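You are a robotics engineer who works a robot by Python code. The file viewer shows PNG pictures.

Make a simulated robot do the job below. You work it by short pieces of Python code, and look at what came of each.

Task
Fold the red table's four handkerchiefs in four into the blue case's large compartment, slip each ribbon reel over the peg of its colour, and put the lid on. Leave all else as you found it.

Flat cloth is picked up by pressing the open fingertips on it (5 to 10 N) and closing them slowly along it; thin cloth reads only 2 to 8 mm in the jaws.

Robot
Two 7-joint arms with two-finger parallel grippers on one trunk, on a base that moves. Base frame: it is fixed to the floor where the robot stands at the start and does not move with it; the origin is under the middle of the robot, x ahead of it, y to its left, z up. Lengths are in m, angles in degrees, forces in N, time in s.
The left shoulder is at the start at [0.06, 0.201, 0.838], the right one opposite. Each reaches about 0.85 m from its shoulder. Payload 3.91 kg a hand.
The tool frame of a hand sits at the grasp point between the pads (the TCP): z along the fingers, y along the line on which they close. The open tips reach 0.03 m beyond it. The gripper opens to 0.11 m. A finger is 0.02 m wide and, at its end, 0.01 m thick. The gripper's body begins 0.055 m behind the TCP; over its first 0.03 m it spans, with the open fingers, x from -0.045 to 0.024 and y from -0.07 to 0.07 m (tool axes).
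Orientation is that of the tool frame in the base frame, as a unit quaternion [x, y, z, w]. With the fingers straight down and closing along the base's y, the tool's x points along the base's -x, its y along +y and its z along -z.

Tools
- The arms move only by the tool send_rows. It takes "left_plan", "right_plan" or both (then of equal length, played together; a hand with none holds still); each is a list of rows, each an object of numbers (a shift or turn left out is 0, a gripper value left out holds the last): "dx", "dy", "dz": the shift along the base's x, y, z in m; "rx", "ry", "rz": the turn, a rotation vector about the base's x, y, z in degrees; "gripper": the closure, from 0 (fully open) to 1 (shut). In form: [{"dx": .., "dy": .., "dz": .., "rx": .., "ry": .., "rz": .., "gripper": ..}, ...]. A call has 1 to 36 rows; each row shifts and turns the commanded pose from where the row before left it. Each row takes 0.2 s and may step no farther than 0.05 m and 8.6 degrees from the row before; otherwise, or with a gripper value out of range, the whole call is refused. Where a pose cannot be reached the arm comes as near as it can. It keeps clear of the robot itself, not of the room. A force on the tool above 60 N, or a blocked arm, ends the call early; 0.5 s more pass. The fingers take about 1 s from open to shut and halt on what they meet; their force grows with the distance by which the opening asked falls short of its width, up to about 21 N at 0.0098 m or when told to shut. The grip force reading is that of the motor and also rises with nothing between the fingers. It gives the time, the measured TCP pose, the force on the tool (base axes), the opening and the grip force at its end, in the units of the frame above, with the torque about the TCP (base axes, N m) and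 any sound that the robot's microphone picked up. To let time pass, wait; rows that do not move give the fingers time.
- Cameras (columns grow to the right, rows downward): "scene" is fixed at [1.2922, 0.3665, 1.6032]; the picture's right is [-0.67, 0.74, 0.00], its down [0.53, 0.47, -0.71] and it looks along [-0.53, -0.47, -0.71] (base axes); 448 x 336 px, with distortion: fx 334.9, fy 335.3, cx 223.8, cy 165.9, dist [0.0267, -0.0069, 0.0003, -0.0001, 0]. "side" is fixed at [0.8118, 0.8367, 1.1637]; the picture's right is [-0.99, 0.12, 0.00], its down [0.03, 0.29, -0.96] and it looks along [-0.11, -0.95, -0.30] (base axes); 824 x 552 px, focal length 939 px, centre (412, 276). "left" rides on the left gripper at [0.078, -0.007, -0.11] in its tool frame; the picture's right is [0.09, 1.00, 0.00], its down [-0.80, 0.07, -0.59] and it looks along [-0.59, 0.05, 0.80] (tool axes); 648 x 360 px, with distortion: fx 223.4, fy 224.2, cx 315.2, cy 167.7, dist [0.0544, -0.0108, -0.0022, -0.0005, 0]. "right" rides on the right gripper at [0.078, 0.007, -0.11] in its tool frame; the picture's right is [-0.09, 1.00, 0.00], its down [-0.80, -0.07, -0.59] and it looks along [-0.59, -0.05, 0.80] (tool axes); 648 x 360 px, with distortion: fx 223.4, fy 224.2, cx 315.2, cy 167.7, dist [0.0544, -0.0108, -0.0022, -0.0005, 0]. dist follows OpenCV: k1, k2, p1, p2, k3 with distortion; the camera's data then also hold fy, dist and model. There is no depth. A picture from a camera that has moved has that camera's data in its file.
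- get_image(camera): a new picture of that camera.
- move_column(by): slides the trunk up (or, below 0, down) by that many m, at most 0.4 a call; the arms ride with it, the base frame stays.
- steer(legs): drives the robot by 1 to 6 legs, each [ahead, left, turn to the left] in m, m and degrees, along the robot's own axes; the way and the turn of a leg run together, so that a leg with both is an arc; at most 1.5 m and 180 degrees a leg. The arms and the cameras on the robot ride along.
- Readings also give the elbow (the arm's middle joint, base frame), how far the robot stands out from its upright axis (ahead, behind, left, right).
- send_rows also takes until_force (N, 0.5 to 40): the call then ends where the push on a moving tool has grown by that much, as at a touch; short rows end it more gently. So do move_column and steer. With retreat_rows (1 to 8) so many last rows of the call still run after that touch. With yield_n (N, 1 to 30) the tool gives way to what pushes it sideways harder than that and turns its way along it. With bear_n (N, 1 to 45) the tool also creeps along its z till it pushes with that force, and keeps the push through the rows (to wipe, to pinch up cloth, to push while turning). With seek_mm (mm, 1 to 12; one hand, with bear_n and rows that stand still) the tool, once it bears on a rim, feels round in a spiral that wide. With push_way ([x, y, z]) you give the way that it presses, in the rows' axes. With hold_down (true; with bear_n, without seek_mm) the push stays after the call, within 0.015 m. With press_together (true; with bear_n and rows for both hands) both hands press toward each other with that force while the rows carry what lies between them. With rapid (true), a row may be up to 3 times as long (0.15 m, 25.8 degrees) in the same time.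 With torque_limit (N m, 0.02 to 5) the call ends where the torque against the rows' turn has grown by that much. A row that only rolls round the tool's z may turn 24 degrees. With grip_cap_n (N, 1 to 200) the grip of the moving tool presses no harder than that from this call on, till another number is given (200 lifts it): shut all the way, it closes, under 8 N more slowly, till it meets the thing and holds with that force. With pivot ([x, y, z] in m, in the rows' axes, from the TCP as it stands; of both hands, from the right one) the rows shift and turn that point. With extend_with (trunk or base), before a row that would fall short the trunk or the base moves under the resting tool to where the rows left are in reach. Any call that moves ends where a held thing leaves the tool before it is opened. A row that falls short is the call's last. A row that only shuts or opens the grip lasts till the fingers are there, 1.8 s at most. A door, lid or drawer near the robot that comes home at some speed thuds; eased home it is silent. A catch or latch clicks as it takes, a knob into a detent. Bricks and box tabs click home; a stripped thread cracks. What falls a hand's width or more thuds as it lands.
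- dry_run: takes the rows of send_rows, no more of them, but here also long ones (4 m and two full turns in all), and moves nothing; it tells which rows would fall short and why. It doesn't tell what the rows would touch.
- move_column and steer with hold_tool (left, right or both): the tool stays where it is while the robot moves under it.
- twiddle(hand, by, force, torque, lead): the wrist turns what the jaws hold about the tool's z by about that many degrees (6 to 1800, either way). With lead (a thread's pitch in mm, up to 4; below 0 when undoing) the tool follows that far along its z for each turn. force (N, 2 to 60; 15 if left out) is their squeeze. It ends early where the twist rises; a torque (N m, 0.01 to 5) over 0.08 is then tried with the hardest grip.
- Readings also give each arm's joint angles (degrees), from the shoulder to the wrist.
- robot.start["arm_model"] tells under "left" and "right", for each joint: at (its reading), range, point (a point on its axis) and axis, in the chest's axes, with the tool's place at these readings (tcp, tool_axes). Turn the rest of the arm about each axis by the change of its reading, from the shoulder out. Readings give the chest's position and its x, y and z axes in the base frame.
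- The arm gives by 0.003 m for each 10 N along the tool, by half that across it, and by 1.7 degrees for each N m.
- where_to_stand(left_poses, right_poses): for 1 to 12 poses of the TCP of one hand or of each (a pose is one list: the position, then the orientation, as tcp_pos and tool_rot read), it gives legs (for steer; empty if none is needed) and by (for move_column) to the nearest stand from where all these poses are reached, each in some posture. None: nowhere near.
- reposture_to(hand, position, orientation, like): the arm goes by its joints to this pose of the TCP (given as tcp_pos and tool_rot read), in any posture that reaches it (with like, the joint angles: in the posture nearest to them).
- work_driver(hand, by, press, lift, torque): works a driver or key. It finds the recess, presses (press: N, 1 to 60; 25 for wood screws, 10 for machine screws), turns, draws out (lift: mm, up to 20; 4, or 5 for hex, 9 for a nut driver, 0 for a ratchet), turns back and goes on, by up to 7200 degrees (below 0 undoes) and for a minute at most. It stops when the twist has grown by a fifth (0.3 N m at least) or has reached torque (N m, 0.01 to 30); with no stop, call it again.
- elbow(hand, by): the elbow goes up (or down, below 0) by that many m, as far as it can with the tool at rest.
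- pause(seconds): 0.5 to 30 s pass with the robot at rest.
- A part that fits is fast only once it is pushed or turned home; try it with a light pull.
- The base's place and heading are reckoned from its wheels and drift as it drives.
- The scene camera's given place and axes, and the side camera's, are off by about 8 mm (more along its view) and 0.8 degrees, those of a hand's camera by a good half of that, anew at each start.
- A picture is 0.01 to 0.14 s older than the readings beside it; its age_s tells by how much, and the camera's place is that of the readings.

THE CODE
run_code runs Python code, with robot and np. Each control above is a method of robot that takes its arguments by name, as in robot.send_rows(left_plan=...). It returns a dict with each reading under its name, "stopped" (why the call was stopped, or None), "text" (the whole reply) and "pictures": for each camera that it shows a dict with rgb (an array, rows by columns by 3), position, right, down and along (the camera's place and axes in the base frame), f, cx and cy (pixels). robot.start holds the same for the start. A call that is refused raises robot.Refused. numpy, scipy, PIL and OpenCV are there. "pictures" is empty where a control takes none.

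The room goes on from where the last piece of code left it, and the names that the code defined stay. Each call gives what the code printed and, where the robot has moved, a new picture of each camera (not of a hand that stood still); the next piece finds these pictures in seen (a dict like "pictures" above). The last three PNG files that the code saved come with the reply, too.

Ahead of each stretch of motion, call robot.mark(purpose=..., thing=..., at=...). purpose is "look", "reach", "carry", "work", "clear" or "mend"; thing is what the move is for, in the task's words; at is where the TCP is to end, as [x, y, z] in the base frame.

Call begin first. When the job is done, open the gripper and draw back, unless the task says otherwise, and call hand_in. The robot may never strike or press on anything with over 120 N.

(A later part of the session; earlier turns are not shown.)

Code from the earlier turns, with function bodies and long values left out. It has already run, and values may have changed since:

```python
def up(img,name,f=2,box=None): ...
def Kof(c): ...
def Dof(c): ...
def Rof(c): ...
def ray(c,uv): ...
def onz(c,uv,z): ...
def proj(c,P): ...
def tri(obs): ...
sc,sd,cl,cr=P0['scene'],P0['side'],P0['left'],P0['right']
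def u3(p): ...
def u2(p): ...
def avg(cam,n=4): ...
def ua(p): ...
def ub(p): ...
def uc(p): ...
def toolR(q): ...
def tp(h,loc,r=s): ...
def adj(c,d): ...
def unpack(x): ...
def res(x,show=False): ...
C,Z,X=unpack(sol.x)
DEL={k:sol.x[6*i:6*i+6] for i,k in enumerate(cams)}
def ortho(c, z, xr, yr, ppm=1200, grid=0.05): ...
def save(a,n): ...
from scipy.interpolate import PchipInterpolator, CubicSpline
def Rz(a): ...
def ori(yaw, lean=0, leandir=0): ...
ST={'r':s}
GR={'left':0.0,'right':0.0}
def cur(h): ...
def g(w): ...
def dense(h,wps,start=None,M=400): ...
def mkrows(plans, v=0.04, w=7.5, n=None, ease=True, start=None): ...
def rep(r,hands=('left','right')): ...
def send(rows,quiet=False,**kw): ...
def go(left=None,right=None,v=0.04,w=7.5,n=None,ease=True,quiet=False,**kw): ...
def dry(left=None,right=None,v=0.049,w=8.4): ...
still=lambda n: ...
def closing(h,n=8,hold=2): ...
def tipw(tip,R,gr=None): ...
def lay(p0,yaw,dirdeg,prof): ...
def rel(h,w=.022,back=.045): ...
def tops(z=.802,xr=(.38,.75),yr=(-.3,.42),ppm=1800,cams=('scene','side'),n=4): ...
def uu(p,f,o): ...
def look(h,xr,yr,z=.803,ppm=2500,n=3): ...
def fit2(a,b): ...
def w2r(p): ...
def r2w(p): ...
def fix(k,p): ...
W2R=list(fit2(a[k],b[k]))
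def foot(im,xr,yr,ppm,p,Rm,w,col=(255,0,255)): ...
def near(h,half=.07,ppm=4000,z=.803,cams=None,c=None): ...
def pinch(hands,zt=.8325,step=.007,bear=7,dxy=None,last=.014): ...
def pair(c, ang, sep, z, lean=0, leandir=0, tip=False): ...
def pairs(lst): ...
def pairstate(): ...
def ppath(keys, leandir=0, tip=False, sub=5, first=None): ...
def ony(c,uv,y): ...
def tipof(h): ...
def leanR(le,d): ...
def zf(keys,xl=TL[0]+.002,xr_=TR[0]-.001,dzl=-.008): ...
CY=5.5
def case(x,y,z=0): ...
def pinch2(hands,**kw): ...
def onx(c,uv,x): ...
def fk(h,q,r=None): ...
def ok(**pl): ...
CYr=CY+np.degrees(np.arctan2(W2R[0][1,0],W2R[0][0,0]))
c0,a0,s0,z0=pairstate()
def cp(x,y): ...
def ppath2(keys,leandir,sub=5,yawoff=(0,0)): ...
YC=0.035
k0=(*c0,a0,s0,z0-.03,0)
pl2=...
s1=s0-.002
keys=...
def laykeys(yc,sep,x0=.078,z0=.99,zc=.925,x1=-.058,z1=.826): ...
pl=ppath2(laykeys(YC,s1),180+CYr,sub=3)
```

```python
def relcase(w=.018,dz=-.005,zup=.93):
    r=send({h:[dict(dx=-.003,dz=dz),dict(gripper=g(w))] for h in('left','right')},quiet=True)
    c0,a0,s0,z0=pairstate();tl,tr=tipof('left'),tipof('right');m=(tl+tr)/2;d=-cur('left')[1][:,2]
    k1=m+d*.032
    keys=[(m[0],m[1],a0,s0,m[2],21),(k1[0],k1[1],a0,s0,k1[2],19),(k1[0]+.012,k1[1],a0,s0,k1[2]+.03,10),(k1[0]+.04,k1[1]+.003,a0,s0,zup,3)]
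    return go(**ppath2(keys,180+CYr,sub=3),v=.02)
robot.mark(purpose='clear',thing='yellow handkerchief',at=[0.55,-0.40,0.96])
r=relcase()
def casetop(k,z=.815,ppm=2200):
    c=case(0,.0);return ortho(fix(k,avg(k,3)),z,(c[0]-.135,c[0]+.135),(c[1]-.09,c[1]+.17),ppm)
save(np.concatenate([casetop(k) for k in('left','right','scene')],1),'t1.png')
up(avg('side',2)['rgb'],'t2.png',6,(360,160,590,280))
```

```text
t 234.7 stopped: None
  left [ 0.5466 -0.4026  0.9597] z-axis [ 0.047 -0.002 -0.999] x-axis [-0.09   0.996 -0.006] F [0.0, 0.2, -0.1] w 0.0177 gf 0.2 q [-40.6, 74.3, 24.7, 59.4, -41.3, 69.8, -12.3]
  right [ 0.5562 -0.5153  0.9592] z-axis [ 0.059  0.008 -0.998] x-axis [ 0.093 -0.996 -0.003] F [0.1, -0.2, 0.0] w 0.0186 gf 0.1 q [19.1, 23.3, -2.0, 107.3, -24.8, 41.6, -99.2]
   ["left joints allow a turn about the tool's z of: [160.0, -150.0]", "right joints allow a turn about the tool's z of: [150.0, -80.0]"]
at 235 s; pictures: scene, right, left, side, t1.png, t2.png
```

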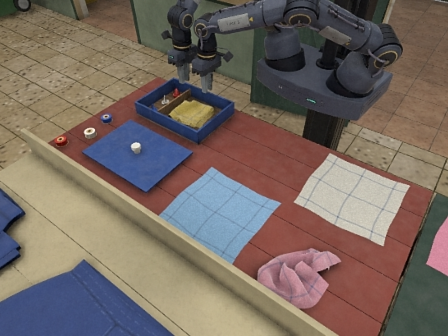

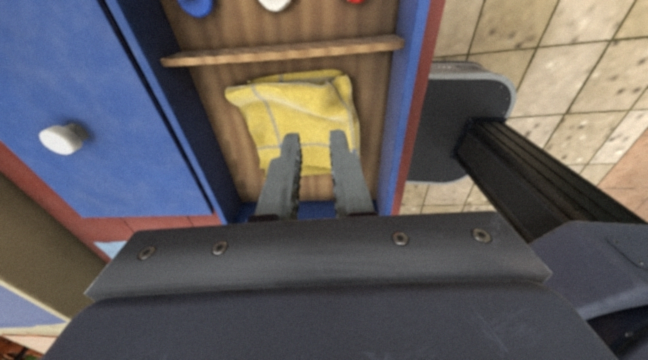

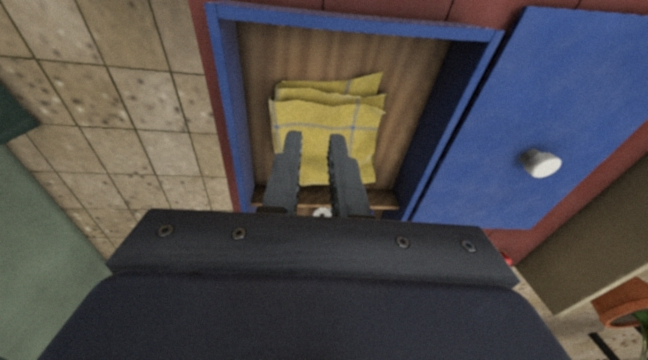

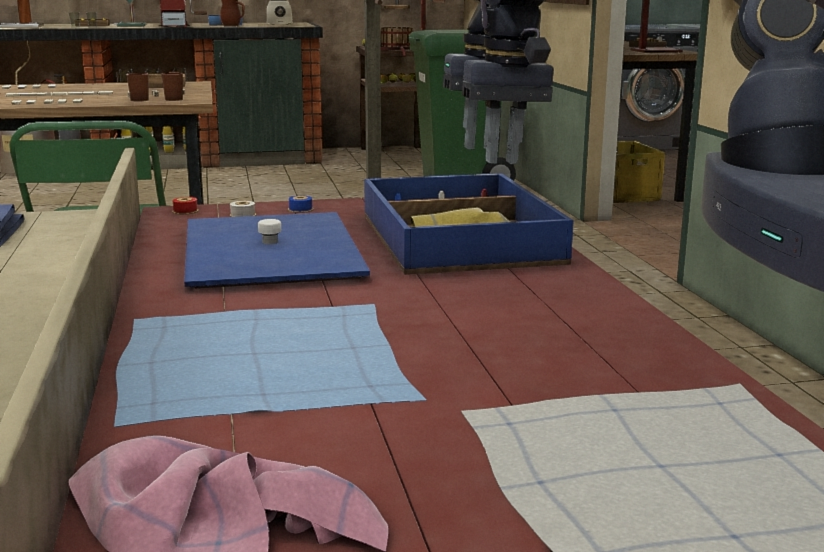

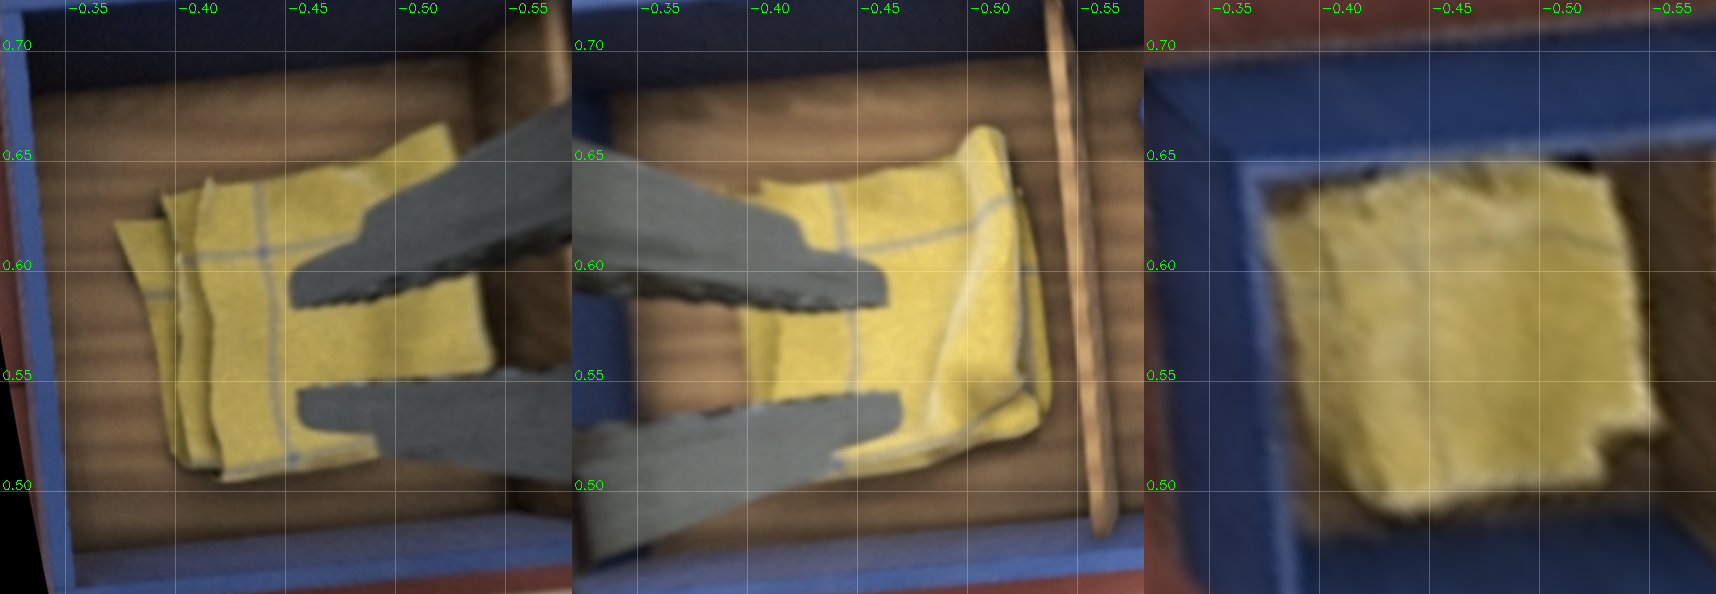

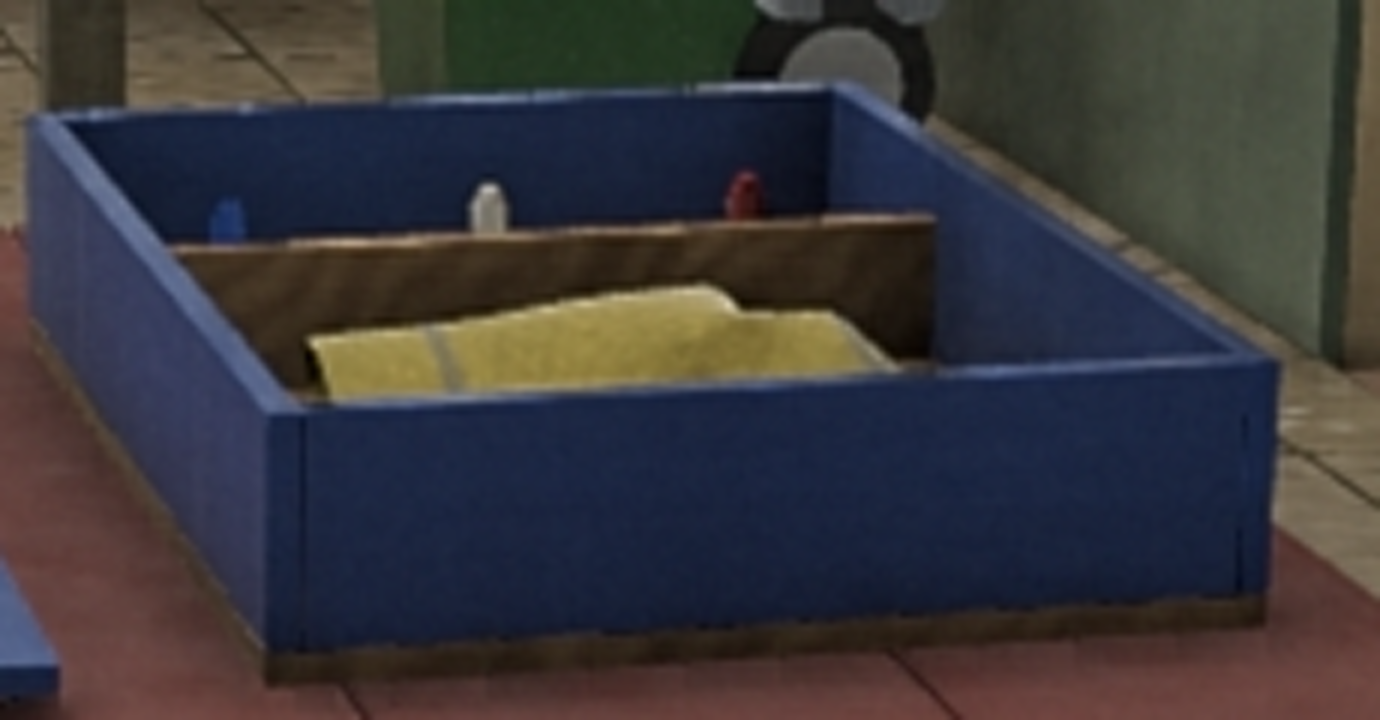

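```python
robot.mark(purpose='work',thing='yellow handkerchief',at=[0.592,-0.52,0.84])
lw=[((.545,-.33,.965),ori(-85),g(.025)),((.53,-.10,.96),ori(-85),g(.035)),((.53,.05,.95),ori(-85),g(.045))]
rw=[((.57,-.517,.945),ori(90+CYr),g(.04)),((.59,-.519,.89),ori(90+CYr),g(.055)),((.592,-.519,.85),ori(90+CYr),g(.055))]
if ok(left=lw,right=rw): r=go(left=lw,right=rw,quiet=True)
r=send({'right':[dict(dz=-.006)]+still(4)},bear_n=5)
r=go(right=[((.59,-.515,.90),),((.58,-.49,.945),)],v=.03)
save(np.concatenate([casetop(k) for k in('right','scene')],1),'t1.png')
up(avg('side',2)['rgb'],'t2.png',6,(360,160,590,280))
```

```text
every row is in reach
t 238.9 stopped: None
  right [ 0.5917 -0.5189  0.841 ] z-axis [-0.004  0.001 -1.   ] x-axis [ 0.095 -0.996 -0.002] F [-0.4, -0.7, 4.9] w 0.0534 gf 0.1 q [20.7, 44.6, -4.4, 96.6, -27.9, 33.9, -96.2]
   ["right joints allow a turn about the tool's z of: [340.0, -100.0]"]
t 240.9 stopped: None
  right [ 0.5799 -0.4906  0.9428] z-axis [-0.006  0.003 -1.   ] x-axis [ 0.092 -0.996 -0.003] F [0.3, -0.1, -0.1] w 0.0537 gf 0.0 q [15.1, 30.0, -1.8, 102.1, -26.1, 45.4, -93.8]
   ["right joints allow a turn about the tool's z of: [330.0, -90.0]"]
at 241 s; pictures: scene, right, left, side, t1.png, t2.png
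```

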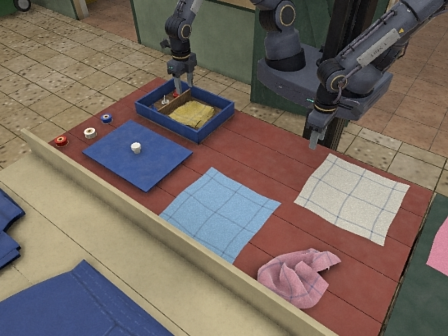

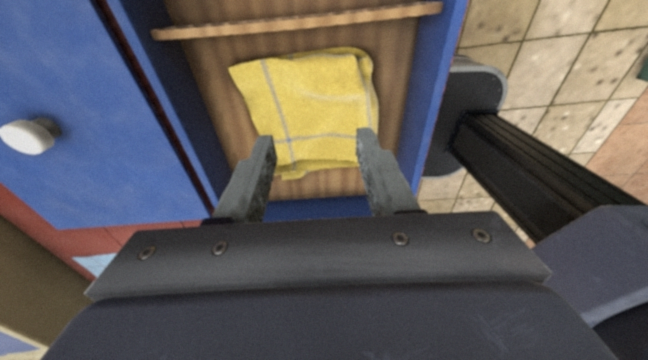

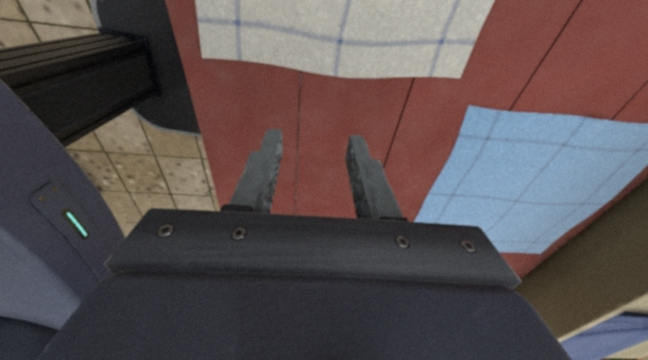

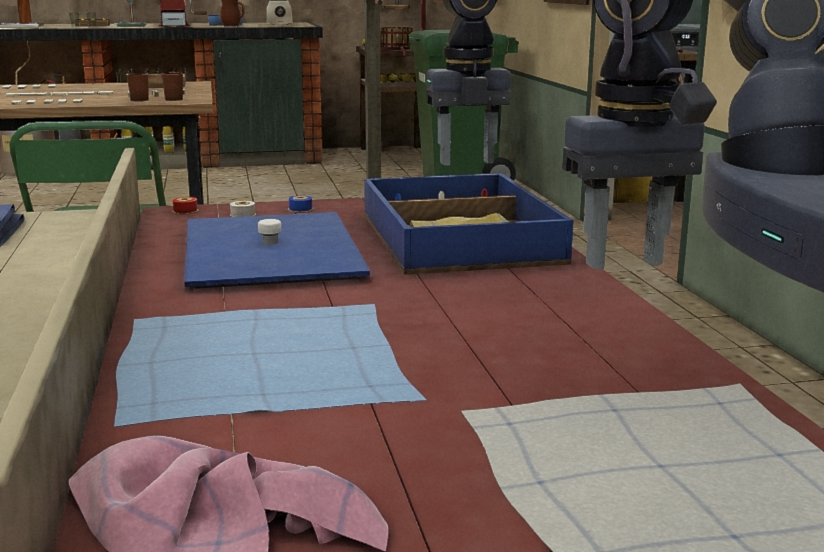

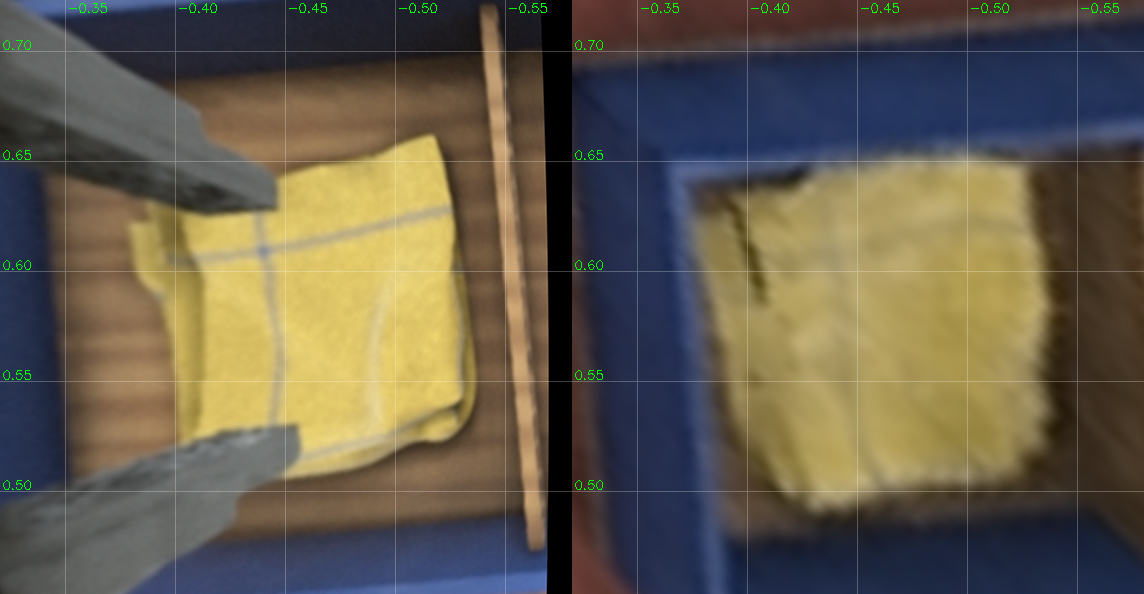

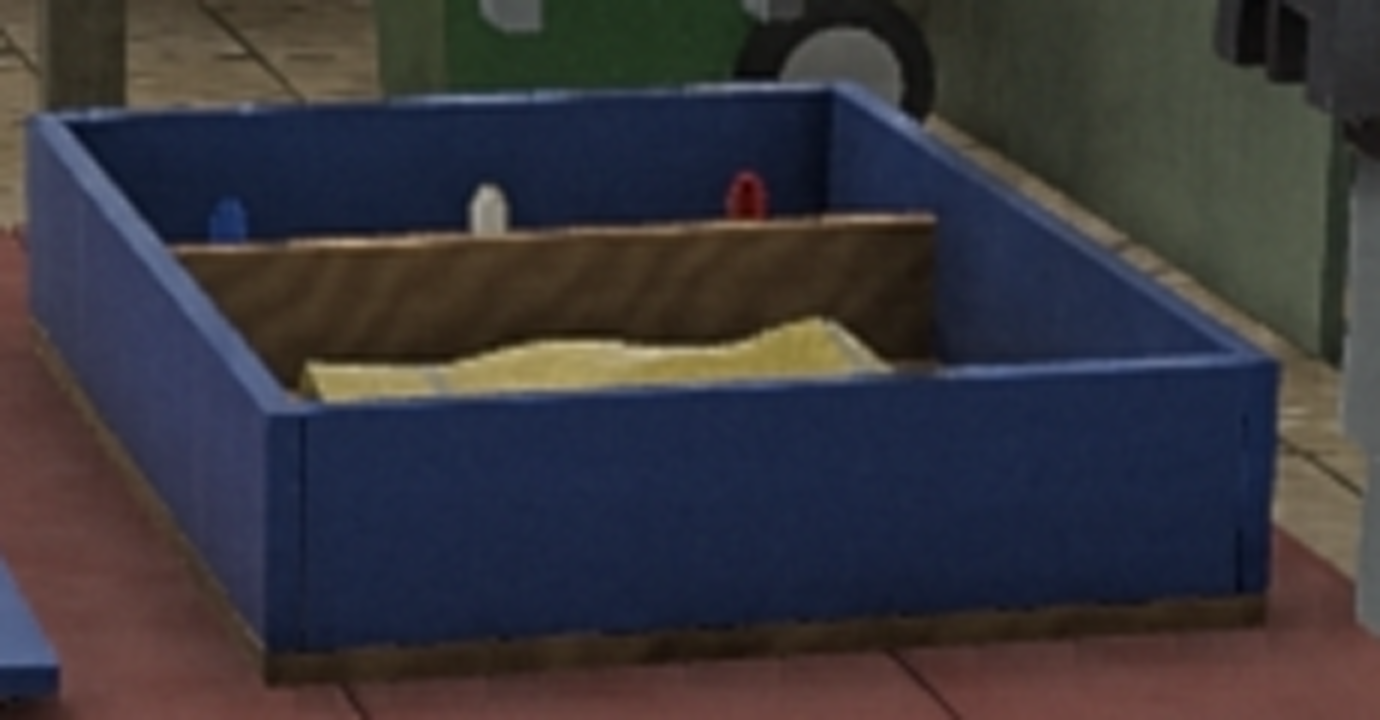

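```python
W2=onz(adj(sc,DEL['scene']),[ua((1621,457))],.8018)[0]
wc=w2r(np.array([X['W1'],W2,X['W3'],X['W4']]));print(wc)
mr=(wc[0]+wc[3])/2;ml=(wc[1]+wc[2])/2;u=(ml-mr)/np.linalg.norm(ml-mr);wm=(ml+mr)/2;wa=float(np.degrees(np.arctan2(-u[0],u[1])));print(wm,wa)
pl_,pr_=wm+u*.095,wm-u*.095
lw=[((.525,.16,.945),ori(-90+wa),g(.045)),((pl_[0],pl_[1]-.01,.89),),((*pl_[:2],.843),)]
rw=[((.56,-.22,.96),ori(90+wa),g(.045)),((pr_[0],pr_[1]-.03,.895),),((*pr_[:2],.843),)]
robot.mark(purpose='reach',thing='white handkerchief',at=[float(pl_[0]),float(pl_[1]),0.843])
if ok(left=lw,right=rw): r=go(left=lw,right=rw,v=.042)
xr,yr=(.36,.71),(.04,.39)
save(np.concatenate([look(k,xr,yr,ppm=2400) for k in ('left','right')],1),'t1.png')
```

```text
[[0.4115 0.0606 0.8018]
 [0.3852 0.3292 0.8018]
 [0.6527 0.3572 0.8018]
 [0.6829 0.088  0.8018]]
[0.5331 0.2087 0.8018] 5.990406188041085
every row is in reach
t 245.5 stopped: None
  left [0.5235 0.3028 0.8435] z-axis [ 0.    -0.003 -1.   ] x-axis [-0.099  0.995 -0.003] F [0.4, 0.4, -0.1] w 0.0447 gf 0.0 q [47.6, 39.1, 12.7, 99.9, -42.4, 36.2, -89.3]
  right [0.5433 0.1144 0.8438] z-axis [ 0.    -0.006 -1.   ] x-axis [ 0.102 -0.995  0.006] F [0.1, -0.2, 0.3] w 0.0468 gf 0.0 q [-47.7, 87.3, 6.1, 51.2, -22.7, 59.4, -32.2]
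   ["left joints allow a turn about the tool's z of: [100.0, -340.0]", "right joints allow a turn about the tool's z of: [230.0, -150.0]"]
at 246 s; pictures: scene, right, left, side, t1.png
```

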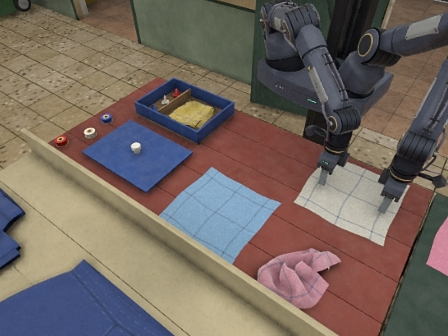

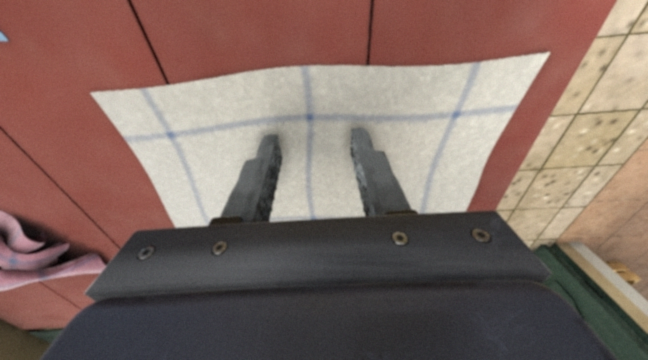

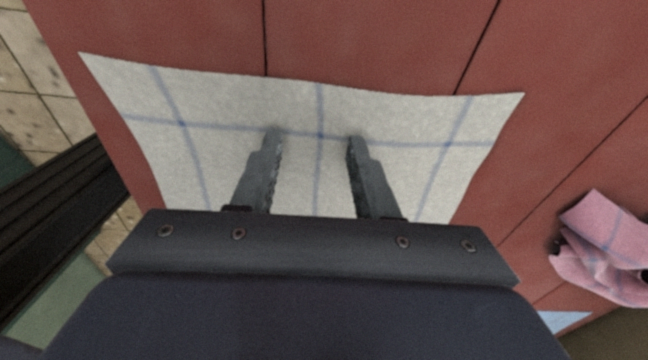

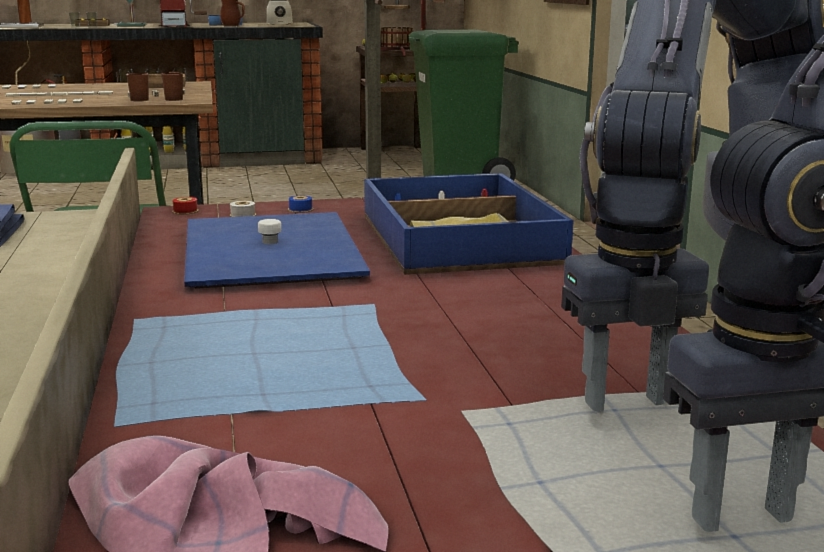

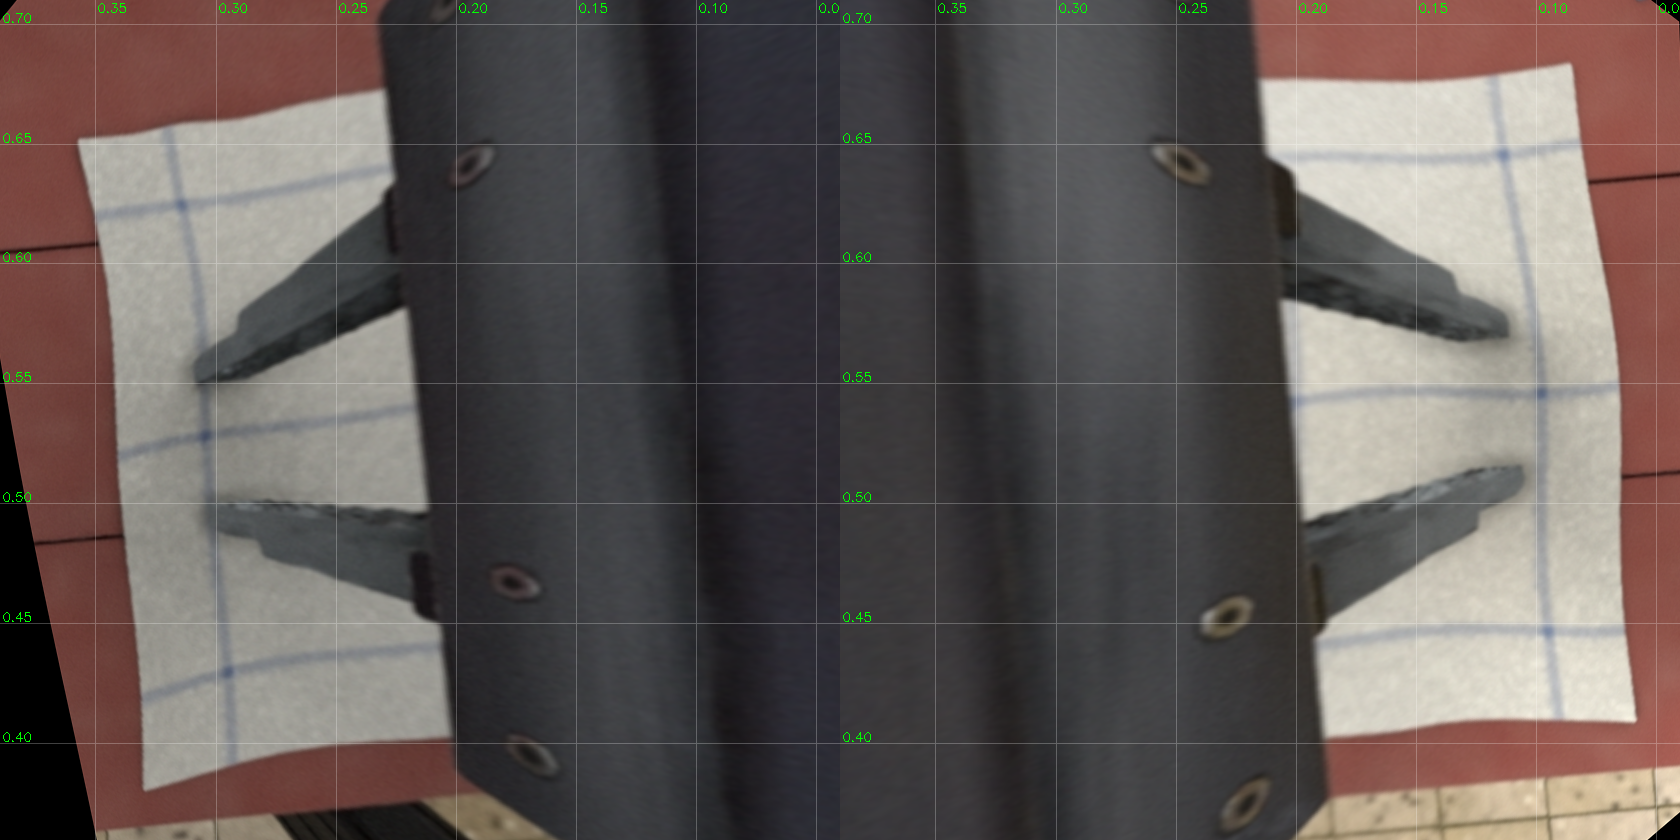

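```python
robot.mark(purpose='work',thing='white handkerchief',at=[0.523,0.303,0.831])
r=pinch2(['left','right'],zt=.8315,step=.007,dxy={'left':(-.0015,0),'right':(-.002,0)})
c0,a0,s0,z0=pairstate()
keys=[(*c0,a0,s0,z0-.03,0),(c0[0],c0[1]-.003,a0,s0,.86,0),(c0[0]+.005,c0[1]-.04,a0+5,s0,.935,0),(.555,.0,45,s0,.95,0),(.565,-.17,82,s0,.945,0),(.568,-.255,90,s0,.935,0)]
pl=ppath2(keys,90)
lay1=[keys[-1],(.568,-.24,90,s0,.912,4),(.568,-.205,90,s0,.885,13),(.568,-.16,90,s0,.85,23),(.568,-.112,90,s0,.818,30)]
pl2=ppath2(lay1,90,sub=1)
good=ok(left=pl['left'][4::5]+pl2['left'],right=pl['right'][4::5]+pl2['right'])
```

```text
t 254.3 stopped: None
  left [0.5222 0.3026 0.8312] z-axis [ 0.004  0.002 -1.   ] x-axis [-0.097  0.995  0.001] F [0.2, 0.5, 7.7] w 0.0057 gf 2.3 q [47.2, 40.7, 11.5, 99.8, -43.6, 34.3, -88.4]
  right [0.542  0.1151 0.8319] z-axis [-0.004 -0.002 -1.   ] x-axis [ 0.102 -0.995  0.001] F [-0.9, 0.9, 5.7] w 0.0024 gf 20.9 q [-47.4, 88.8, 6.1, 50.4, -22.7, 58.6, -32.3]
   ["left joints allow a turn about the tool's z of: [100.0, -340.0]", "right joints allow a turn about the tool's z of: [230.0, -150.0]"]
t 255.3 stopped: None
  left [0.5225 0.3024 0.8312] z-axis [ 0.006  0.003 -1.   ] x-axis [-0.097  0.995  0.003] F [1.2, 0.3, 5.3] w 0.0018 gf 20.8 q [47.2, 40.7, 11.5, 99.9, -43.6, 34.1, -88.4]
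   ["left joints allow a turn about the tool's z of: [100.0, -340.0]"]
every row is in reach
at 255 s; pictures: scene, right, left, side
```

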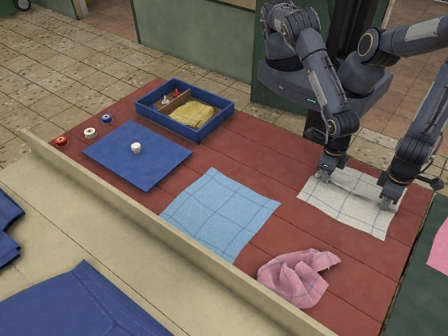

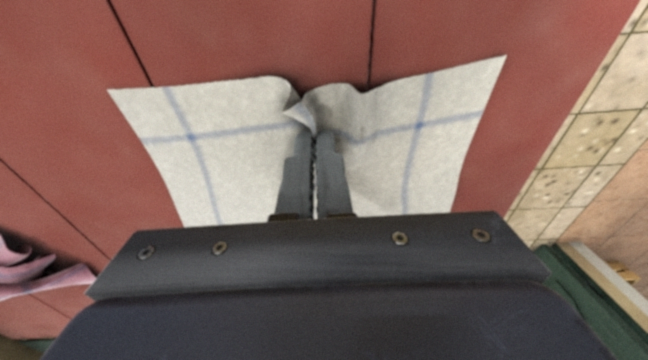

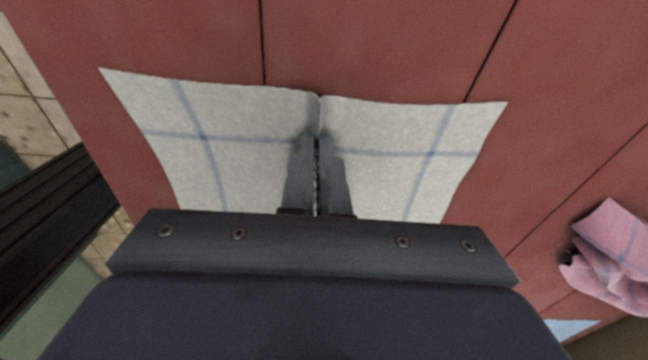

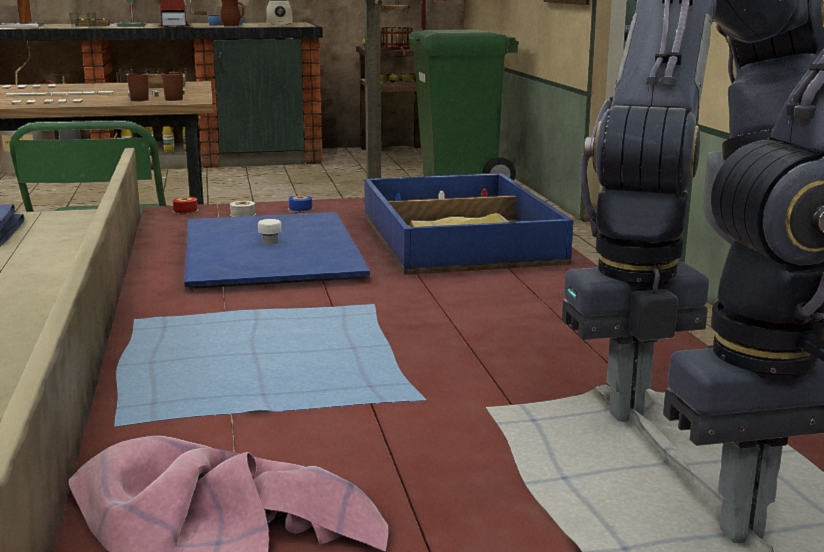

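```python
s1=s0-.001
keys=[(*c0,a0,s0,z0-.03,0),(c0[0],c0[1]-.003,a0,s1,.86,0),(c0[0]+.005,c0[1]-.04,a0+5,s1,.935,0),(.555,.01,45,s1,.95,0),(.565,-.15,82,s1,.945,0),(.568,-.23,90,s1,.936,0)]
robot.mark(purpose='carry',thing='white handkerchief',at=[0.473,-0.23,0.966])
r=go(**ppath2(keys,90),v=.025,w=6)
up(avg('side',2)['rgb'],'t2.png',5,(390,150,690,340))
```

```text
t 261.8 stopped: None
  left [ 0.4739 -0.2297  0.9629] z-axis [-0.002 -0.006 -1.   ] x-axis [-1.    -0.004  0.002] F [0.2, 0.6, -0.3] w 0.0018 gf 21.6 q [-33.4, 47.2, 15.5, 105.2, -34.1, 49.0, 72.9]
  right [ 0.6601 -0.2315  0.9631] z-axis [ 0.004  0.002 -1.   ] x-axis [ 1.    -0.     0.004] F [0.0, -0.1, -0.2] w 0.0021 gf 20.7 q [-3.1, 50.2, 21.2, 84.2, -41.0, 61.5, -137.5]
   ["left joints allow a turn about the tool's z of: [270.0, -170.0]", "right joints allow a turn about the tool's z of: [320.0, -40.0]"]
at 262 s; pictures: scene, right, left, side, t2.png
```

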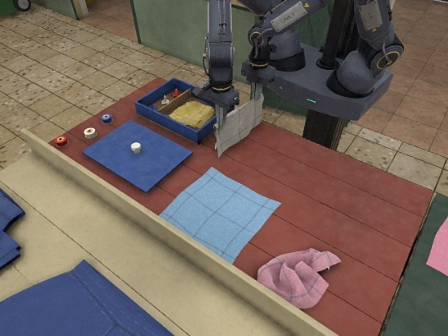

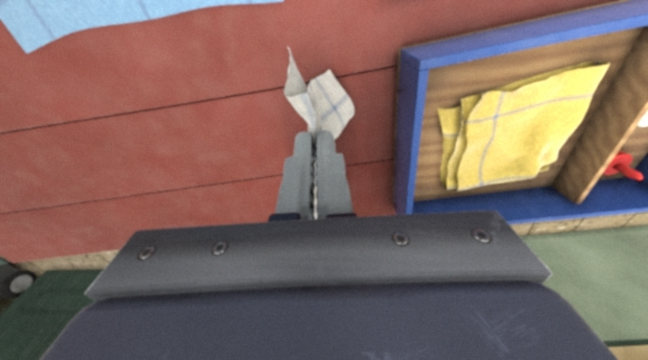

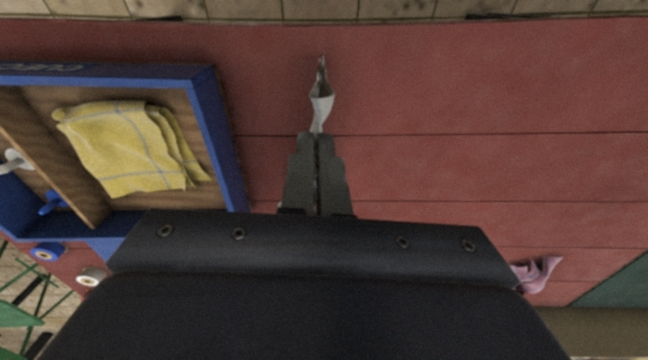

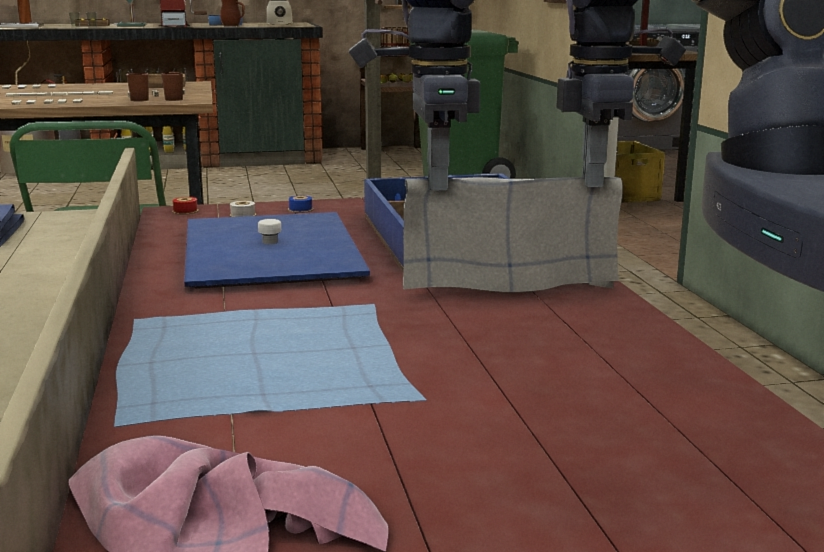

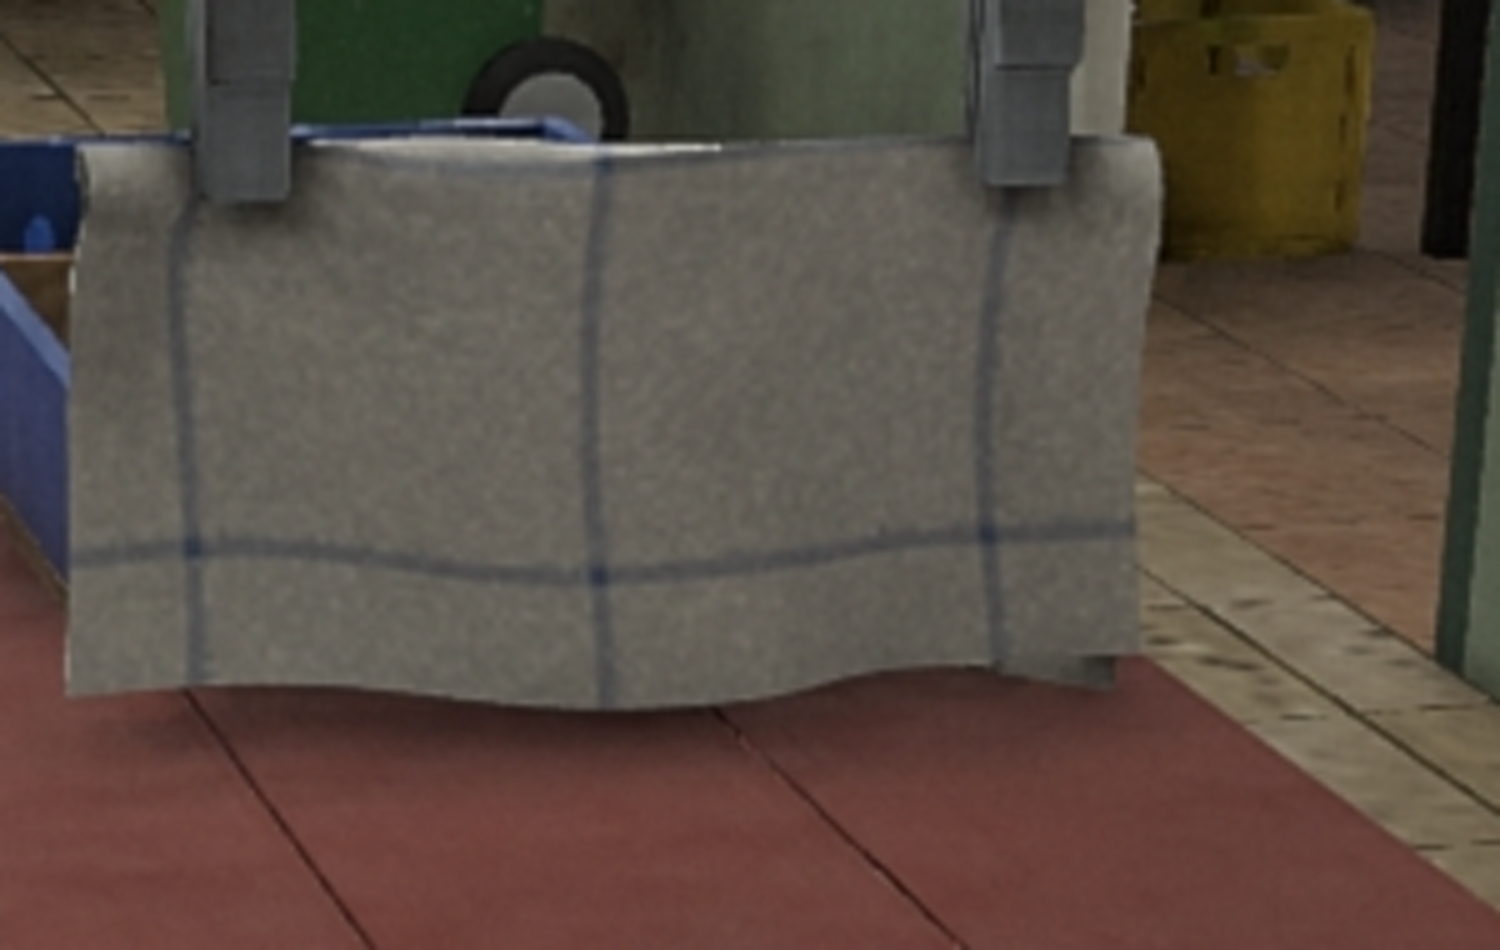

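```python
lay1=[keys[-1],(.568,-.213,90,s1,.912,4),(.568,-.178,90,s1,.885,13),(.568,-.132,90,s1,.85,23),(.568,-.085,90,s1,.817,30)]
pl2=ppath2(lay1,90,sub=3)
robot.mark(purpose='work',thing='white handkerchief',at=list(map(float,pl2['left'][-1][0])))
if ok(left=pl2['left'][2::3],right=pl2['right'][2::3]): r=go(**pl2,v=.016)
xr,yr=(.40,.73),(-.25,-.03)
save(np.concatenate([look(k,xr,yr,ppm=2000) for k in ('left','right','scene','side')],1),'t1.png')
```

```text
every row is in reach
t 265.9 stopped: None
  left [ 0.4745 -0.0702  0.8433] z-axis [ 0.    -0.495 -0.869] x-axis [-1.  0. -0.] F [-0.1, -0.2, -0.1] w 0.0018 gf 20.8 q [20.4, 51.0, 19.7, 126.8, -48.6, 7.6, 40.7]
  right [ 0.6621 -0.0699  0.8429] z-axis [-0.001 -0.495 -0.869] x-axis [ 1.     0.001 -0.002] F [-0.2, -0.4, -0.2] w 0.0021 gf 20.1 q [-32.2, 91.6, 9.6, 40.0, -48.4, 87.1, -125.3]
   ["left joints allow a turn about the tool's z of: [240.0, -250.0]", "right joints allow a turn about the tool's z of: [310.0, -50.0]"]
at 266 s; pictures: scene, right, left, side, t1.png
```

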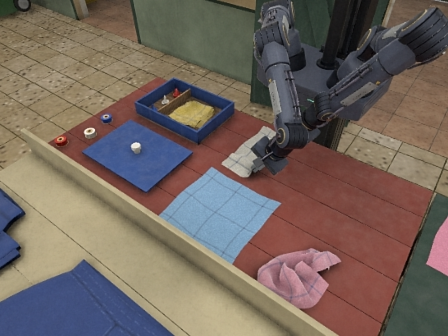

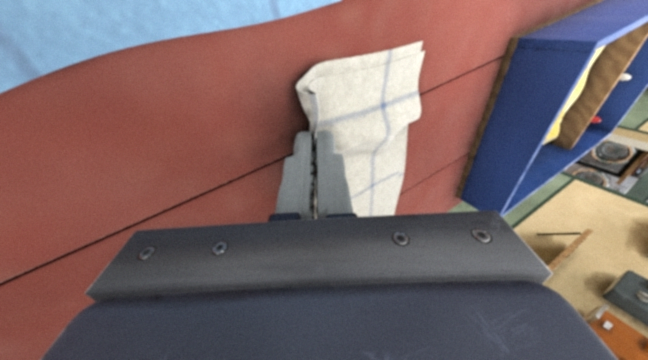

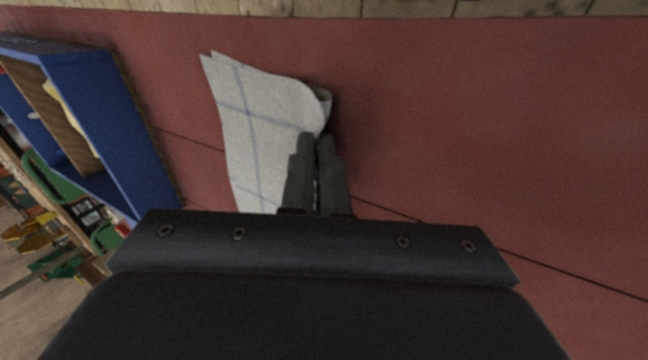

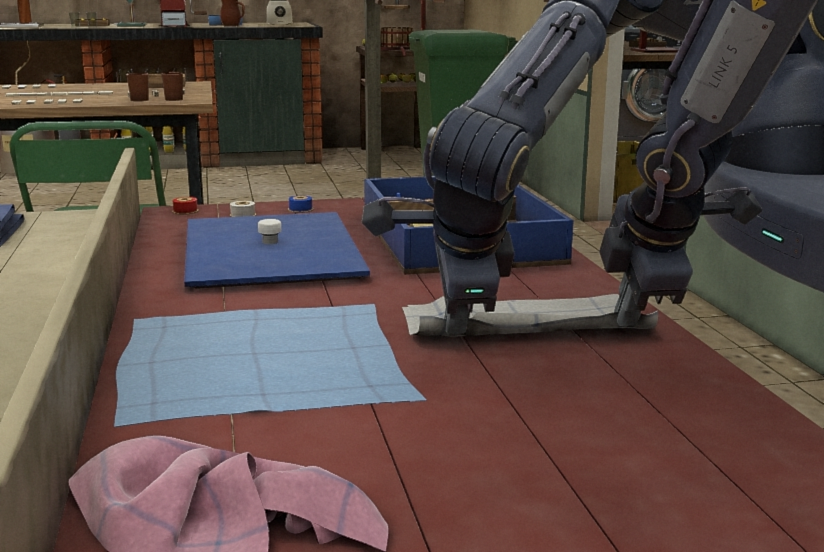

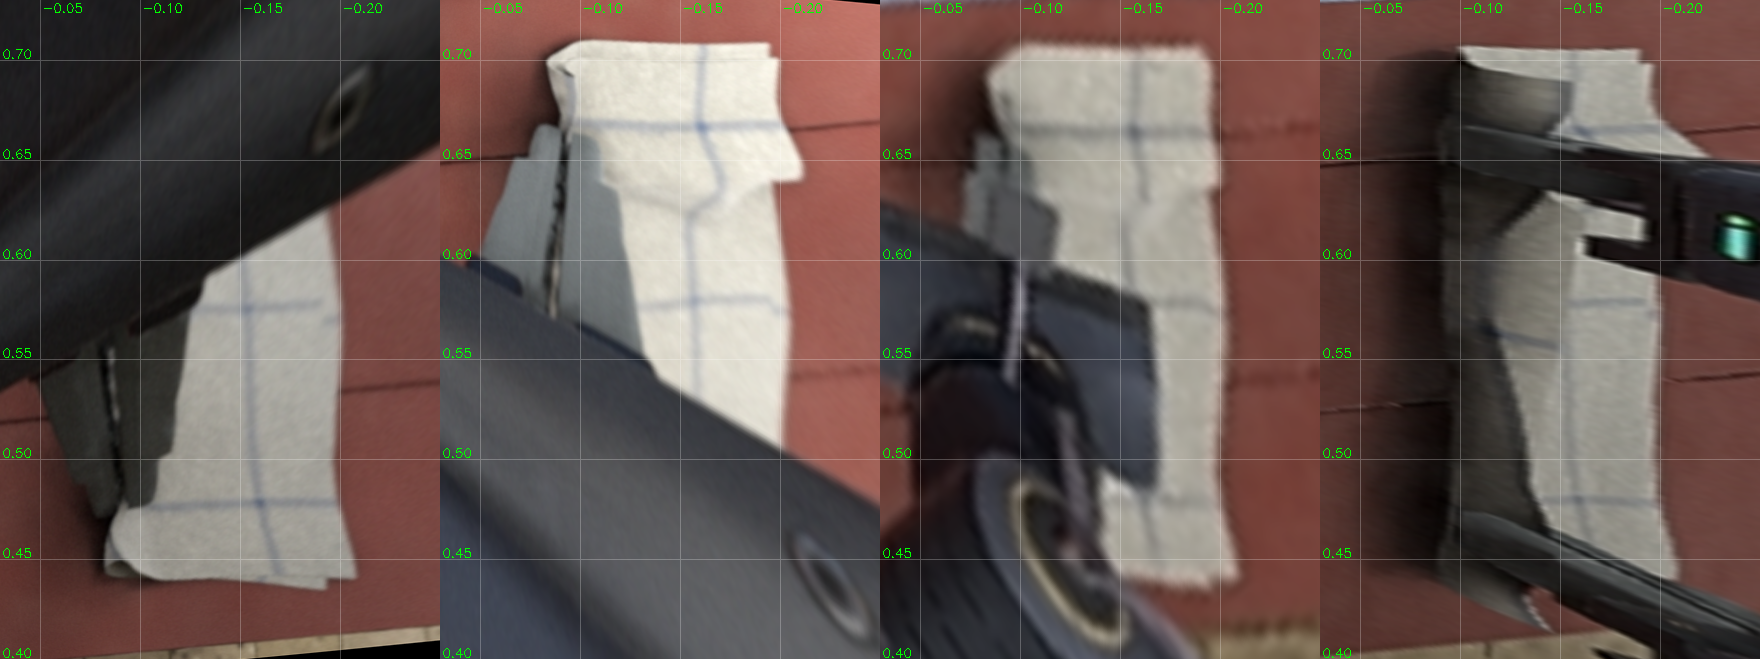

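```python
import inspect
print(cur('left'),cur('right'),GR)
print(ST['r']['text'])
```

```text
(array([ 0.4745, -0.0702,  0.8433]), array([[-1.    ,  0.    ,  0.    ],
       [ 0.    ,  0.869 , -0.4948],
       [-0.    , -0.4948, -0.869 ]])) (array([ 0.6621, -0.0699,  0.8429]), array([[ 1.    ,  0.0024, -0.0014],
       [ 0.0014, -0.869 , -0.4948],
       [-0.0024,  0.4948, -0.869 ]])) {'left': 1.0, 'right': 1.0}
time_s: 265.9
left_tcp_pos: [0.4745, -0.0702, 0.8433]
left_tool_rot: [0.0, 0.967, -0.256, 0.0]
left_contact_force: [-0.1, -0.2, -0.1]
left_moment: [0.05, -0.03, -0.02]
left_gripper_width: 0.0018
left_grasp_force: 20.8
left_joint angles: [20.4, 51.0, 19.7, 126.8, -48.6, 7.6, 40.7]
left_elbow: [0.44, 0.206, 1.278]
right_tcp_pos: [0.6621, -0.0699, 0.8429]
right_tool_rot: [0.967, 0.001, -0.001, 0.256]
right_contact_force: [-0.2, -0.4, -0.2]
right_moment: [0.05, -0.02, -0.01]
right_gripper_width: 0.0021
right_grasp_force: 20.1
right_joint angles: [-32.2, 91.6, 9.6, 40.0, -48.4, 87.1, -125.3]
right_elbow: [0.481, -0.183, 1.162]
left joints allow a turn about the tool's z of: [240.0, -250.0]
right joints allow a turn about the tool's z of: [310.0, -50.0]
trunk travel left (down, up): [-0.553, 0.037]
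robot x, y, heading: [0.134, -0.1528, 0.4]
stands out: [0.63, 0.29, 0.44, 0.3]
chest position: [0.1371, -0.1533, 1.1094]
chest axes: [[1.0, 0.0016, -0.0023], [-0.0016, 1.0, -0.0011], [0.0023, 0.0011, 1.0]]
at 266 s; pictures: none, as the robot has not moved
```

```python
sc=avg('scene',4); sd=avg('side',4)
up(sc['rgb'],'sc.png',3)
up(sd['rgb'],'sd.png',2)
im=np.concatenate([look(h,(.40,.75),(-.26,.0),ppm=2400) for h in('left','right')],1)
print(im.shape)
save(im,'lr.png')
```

```text
(840, 1248, 3)
at 266 s; pictures: sc.png, sd.png, lr.png
```

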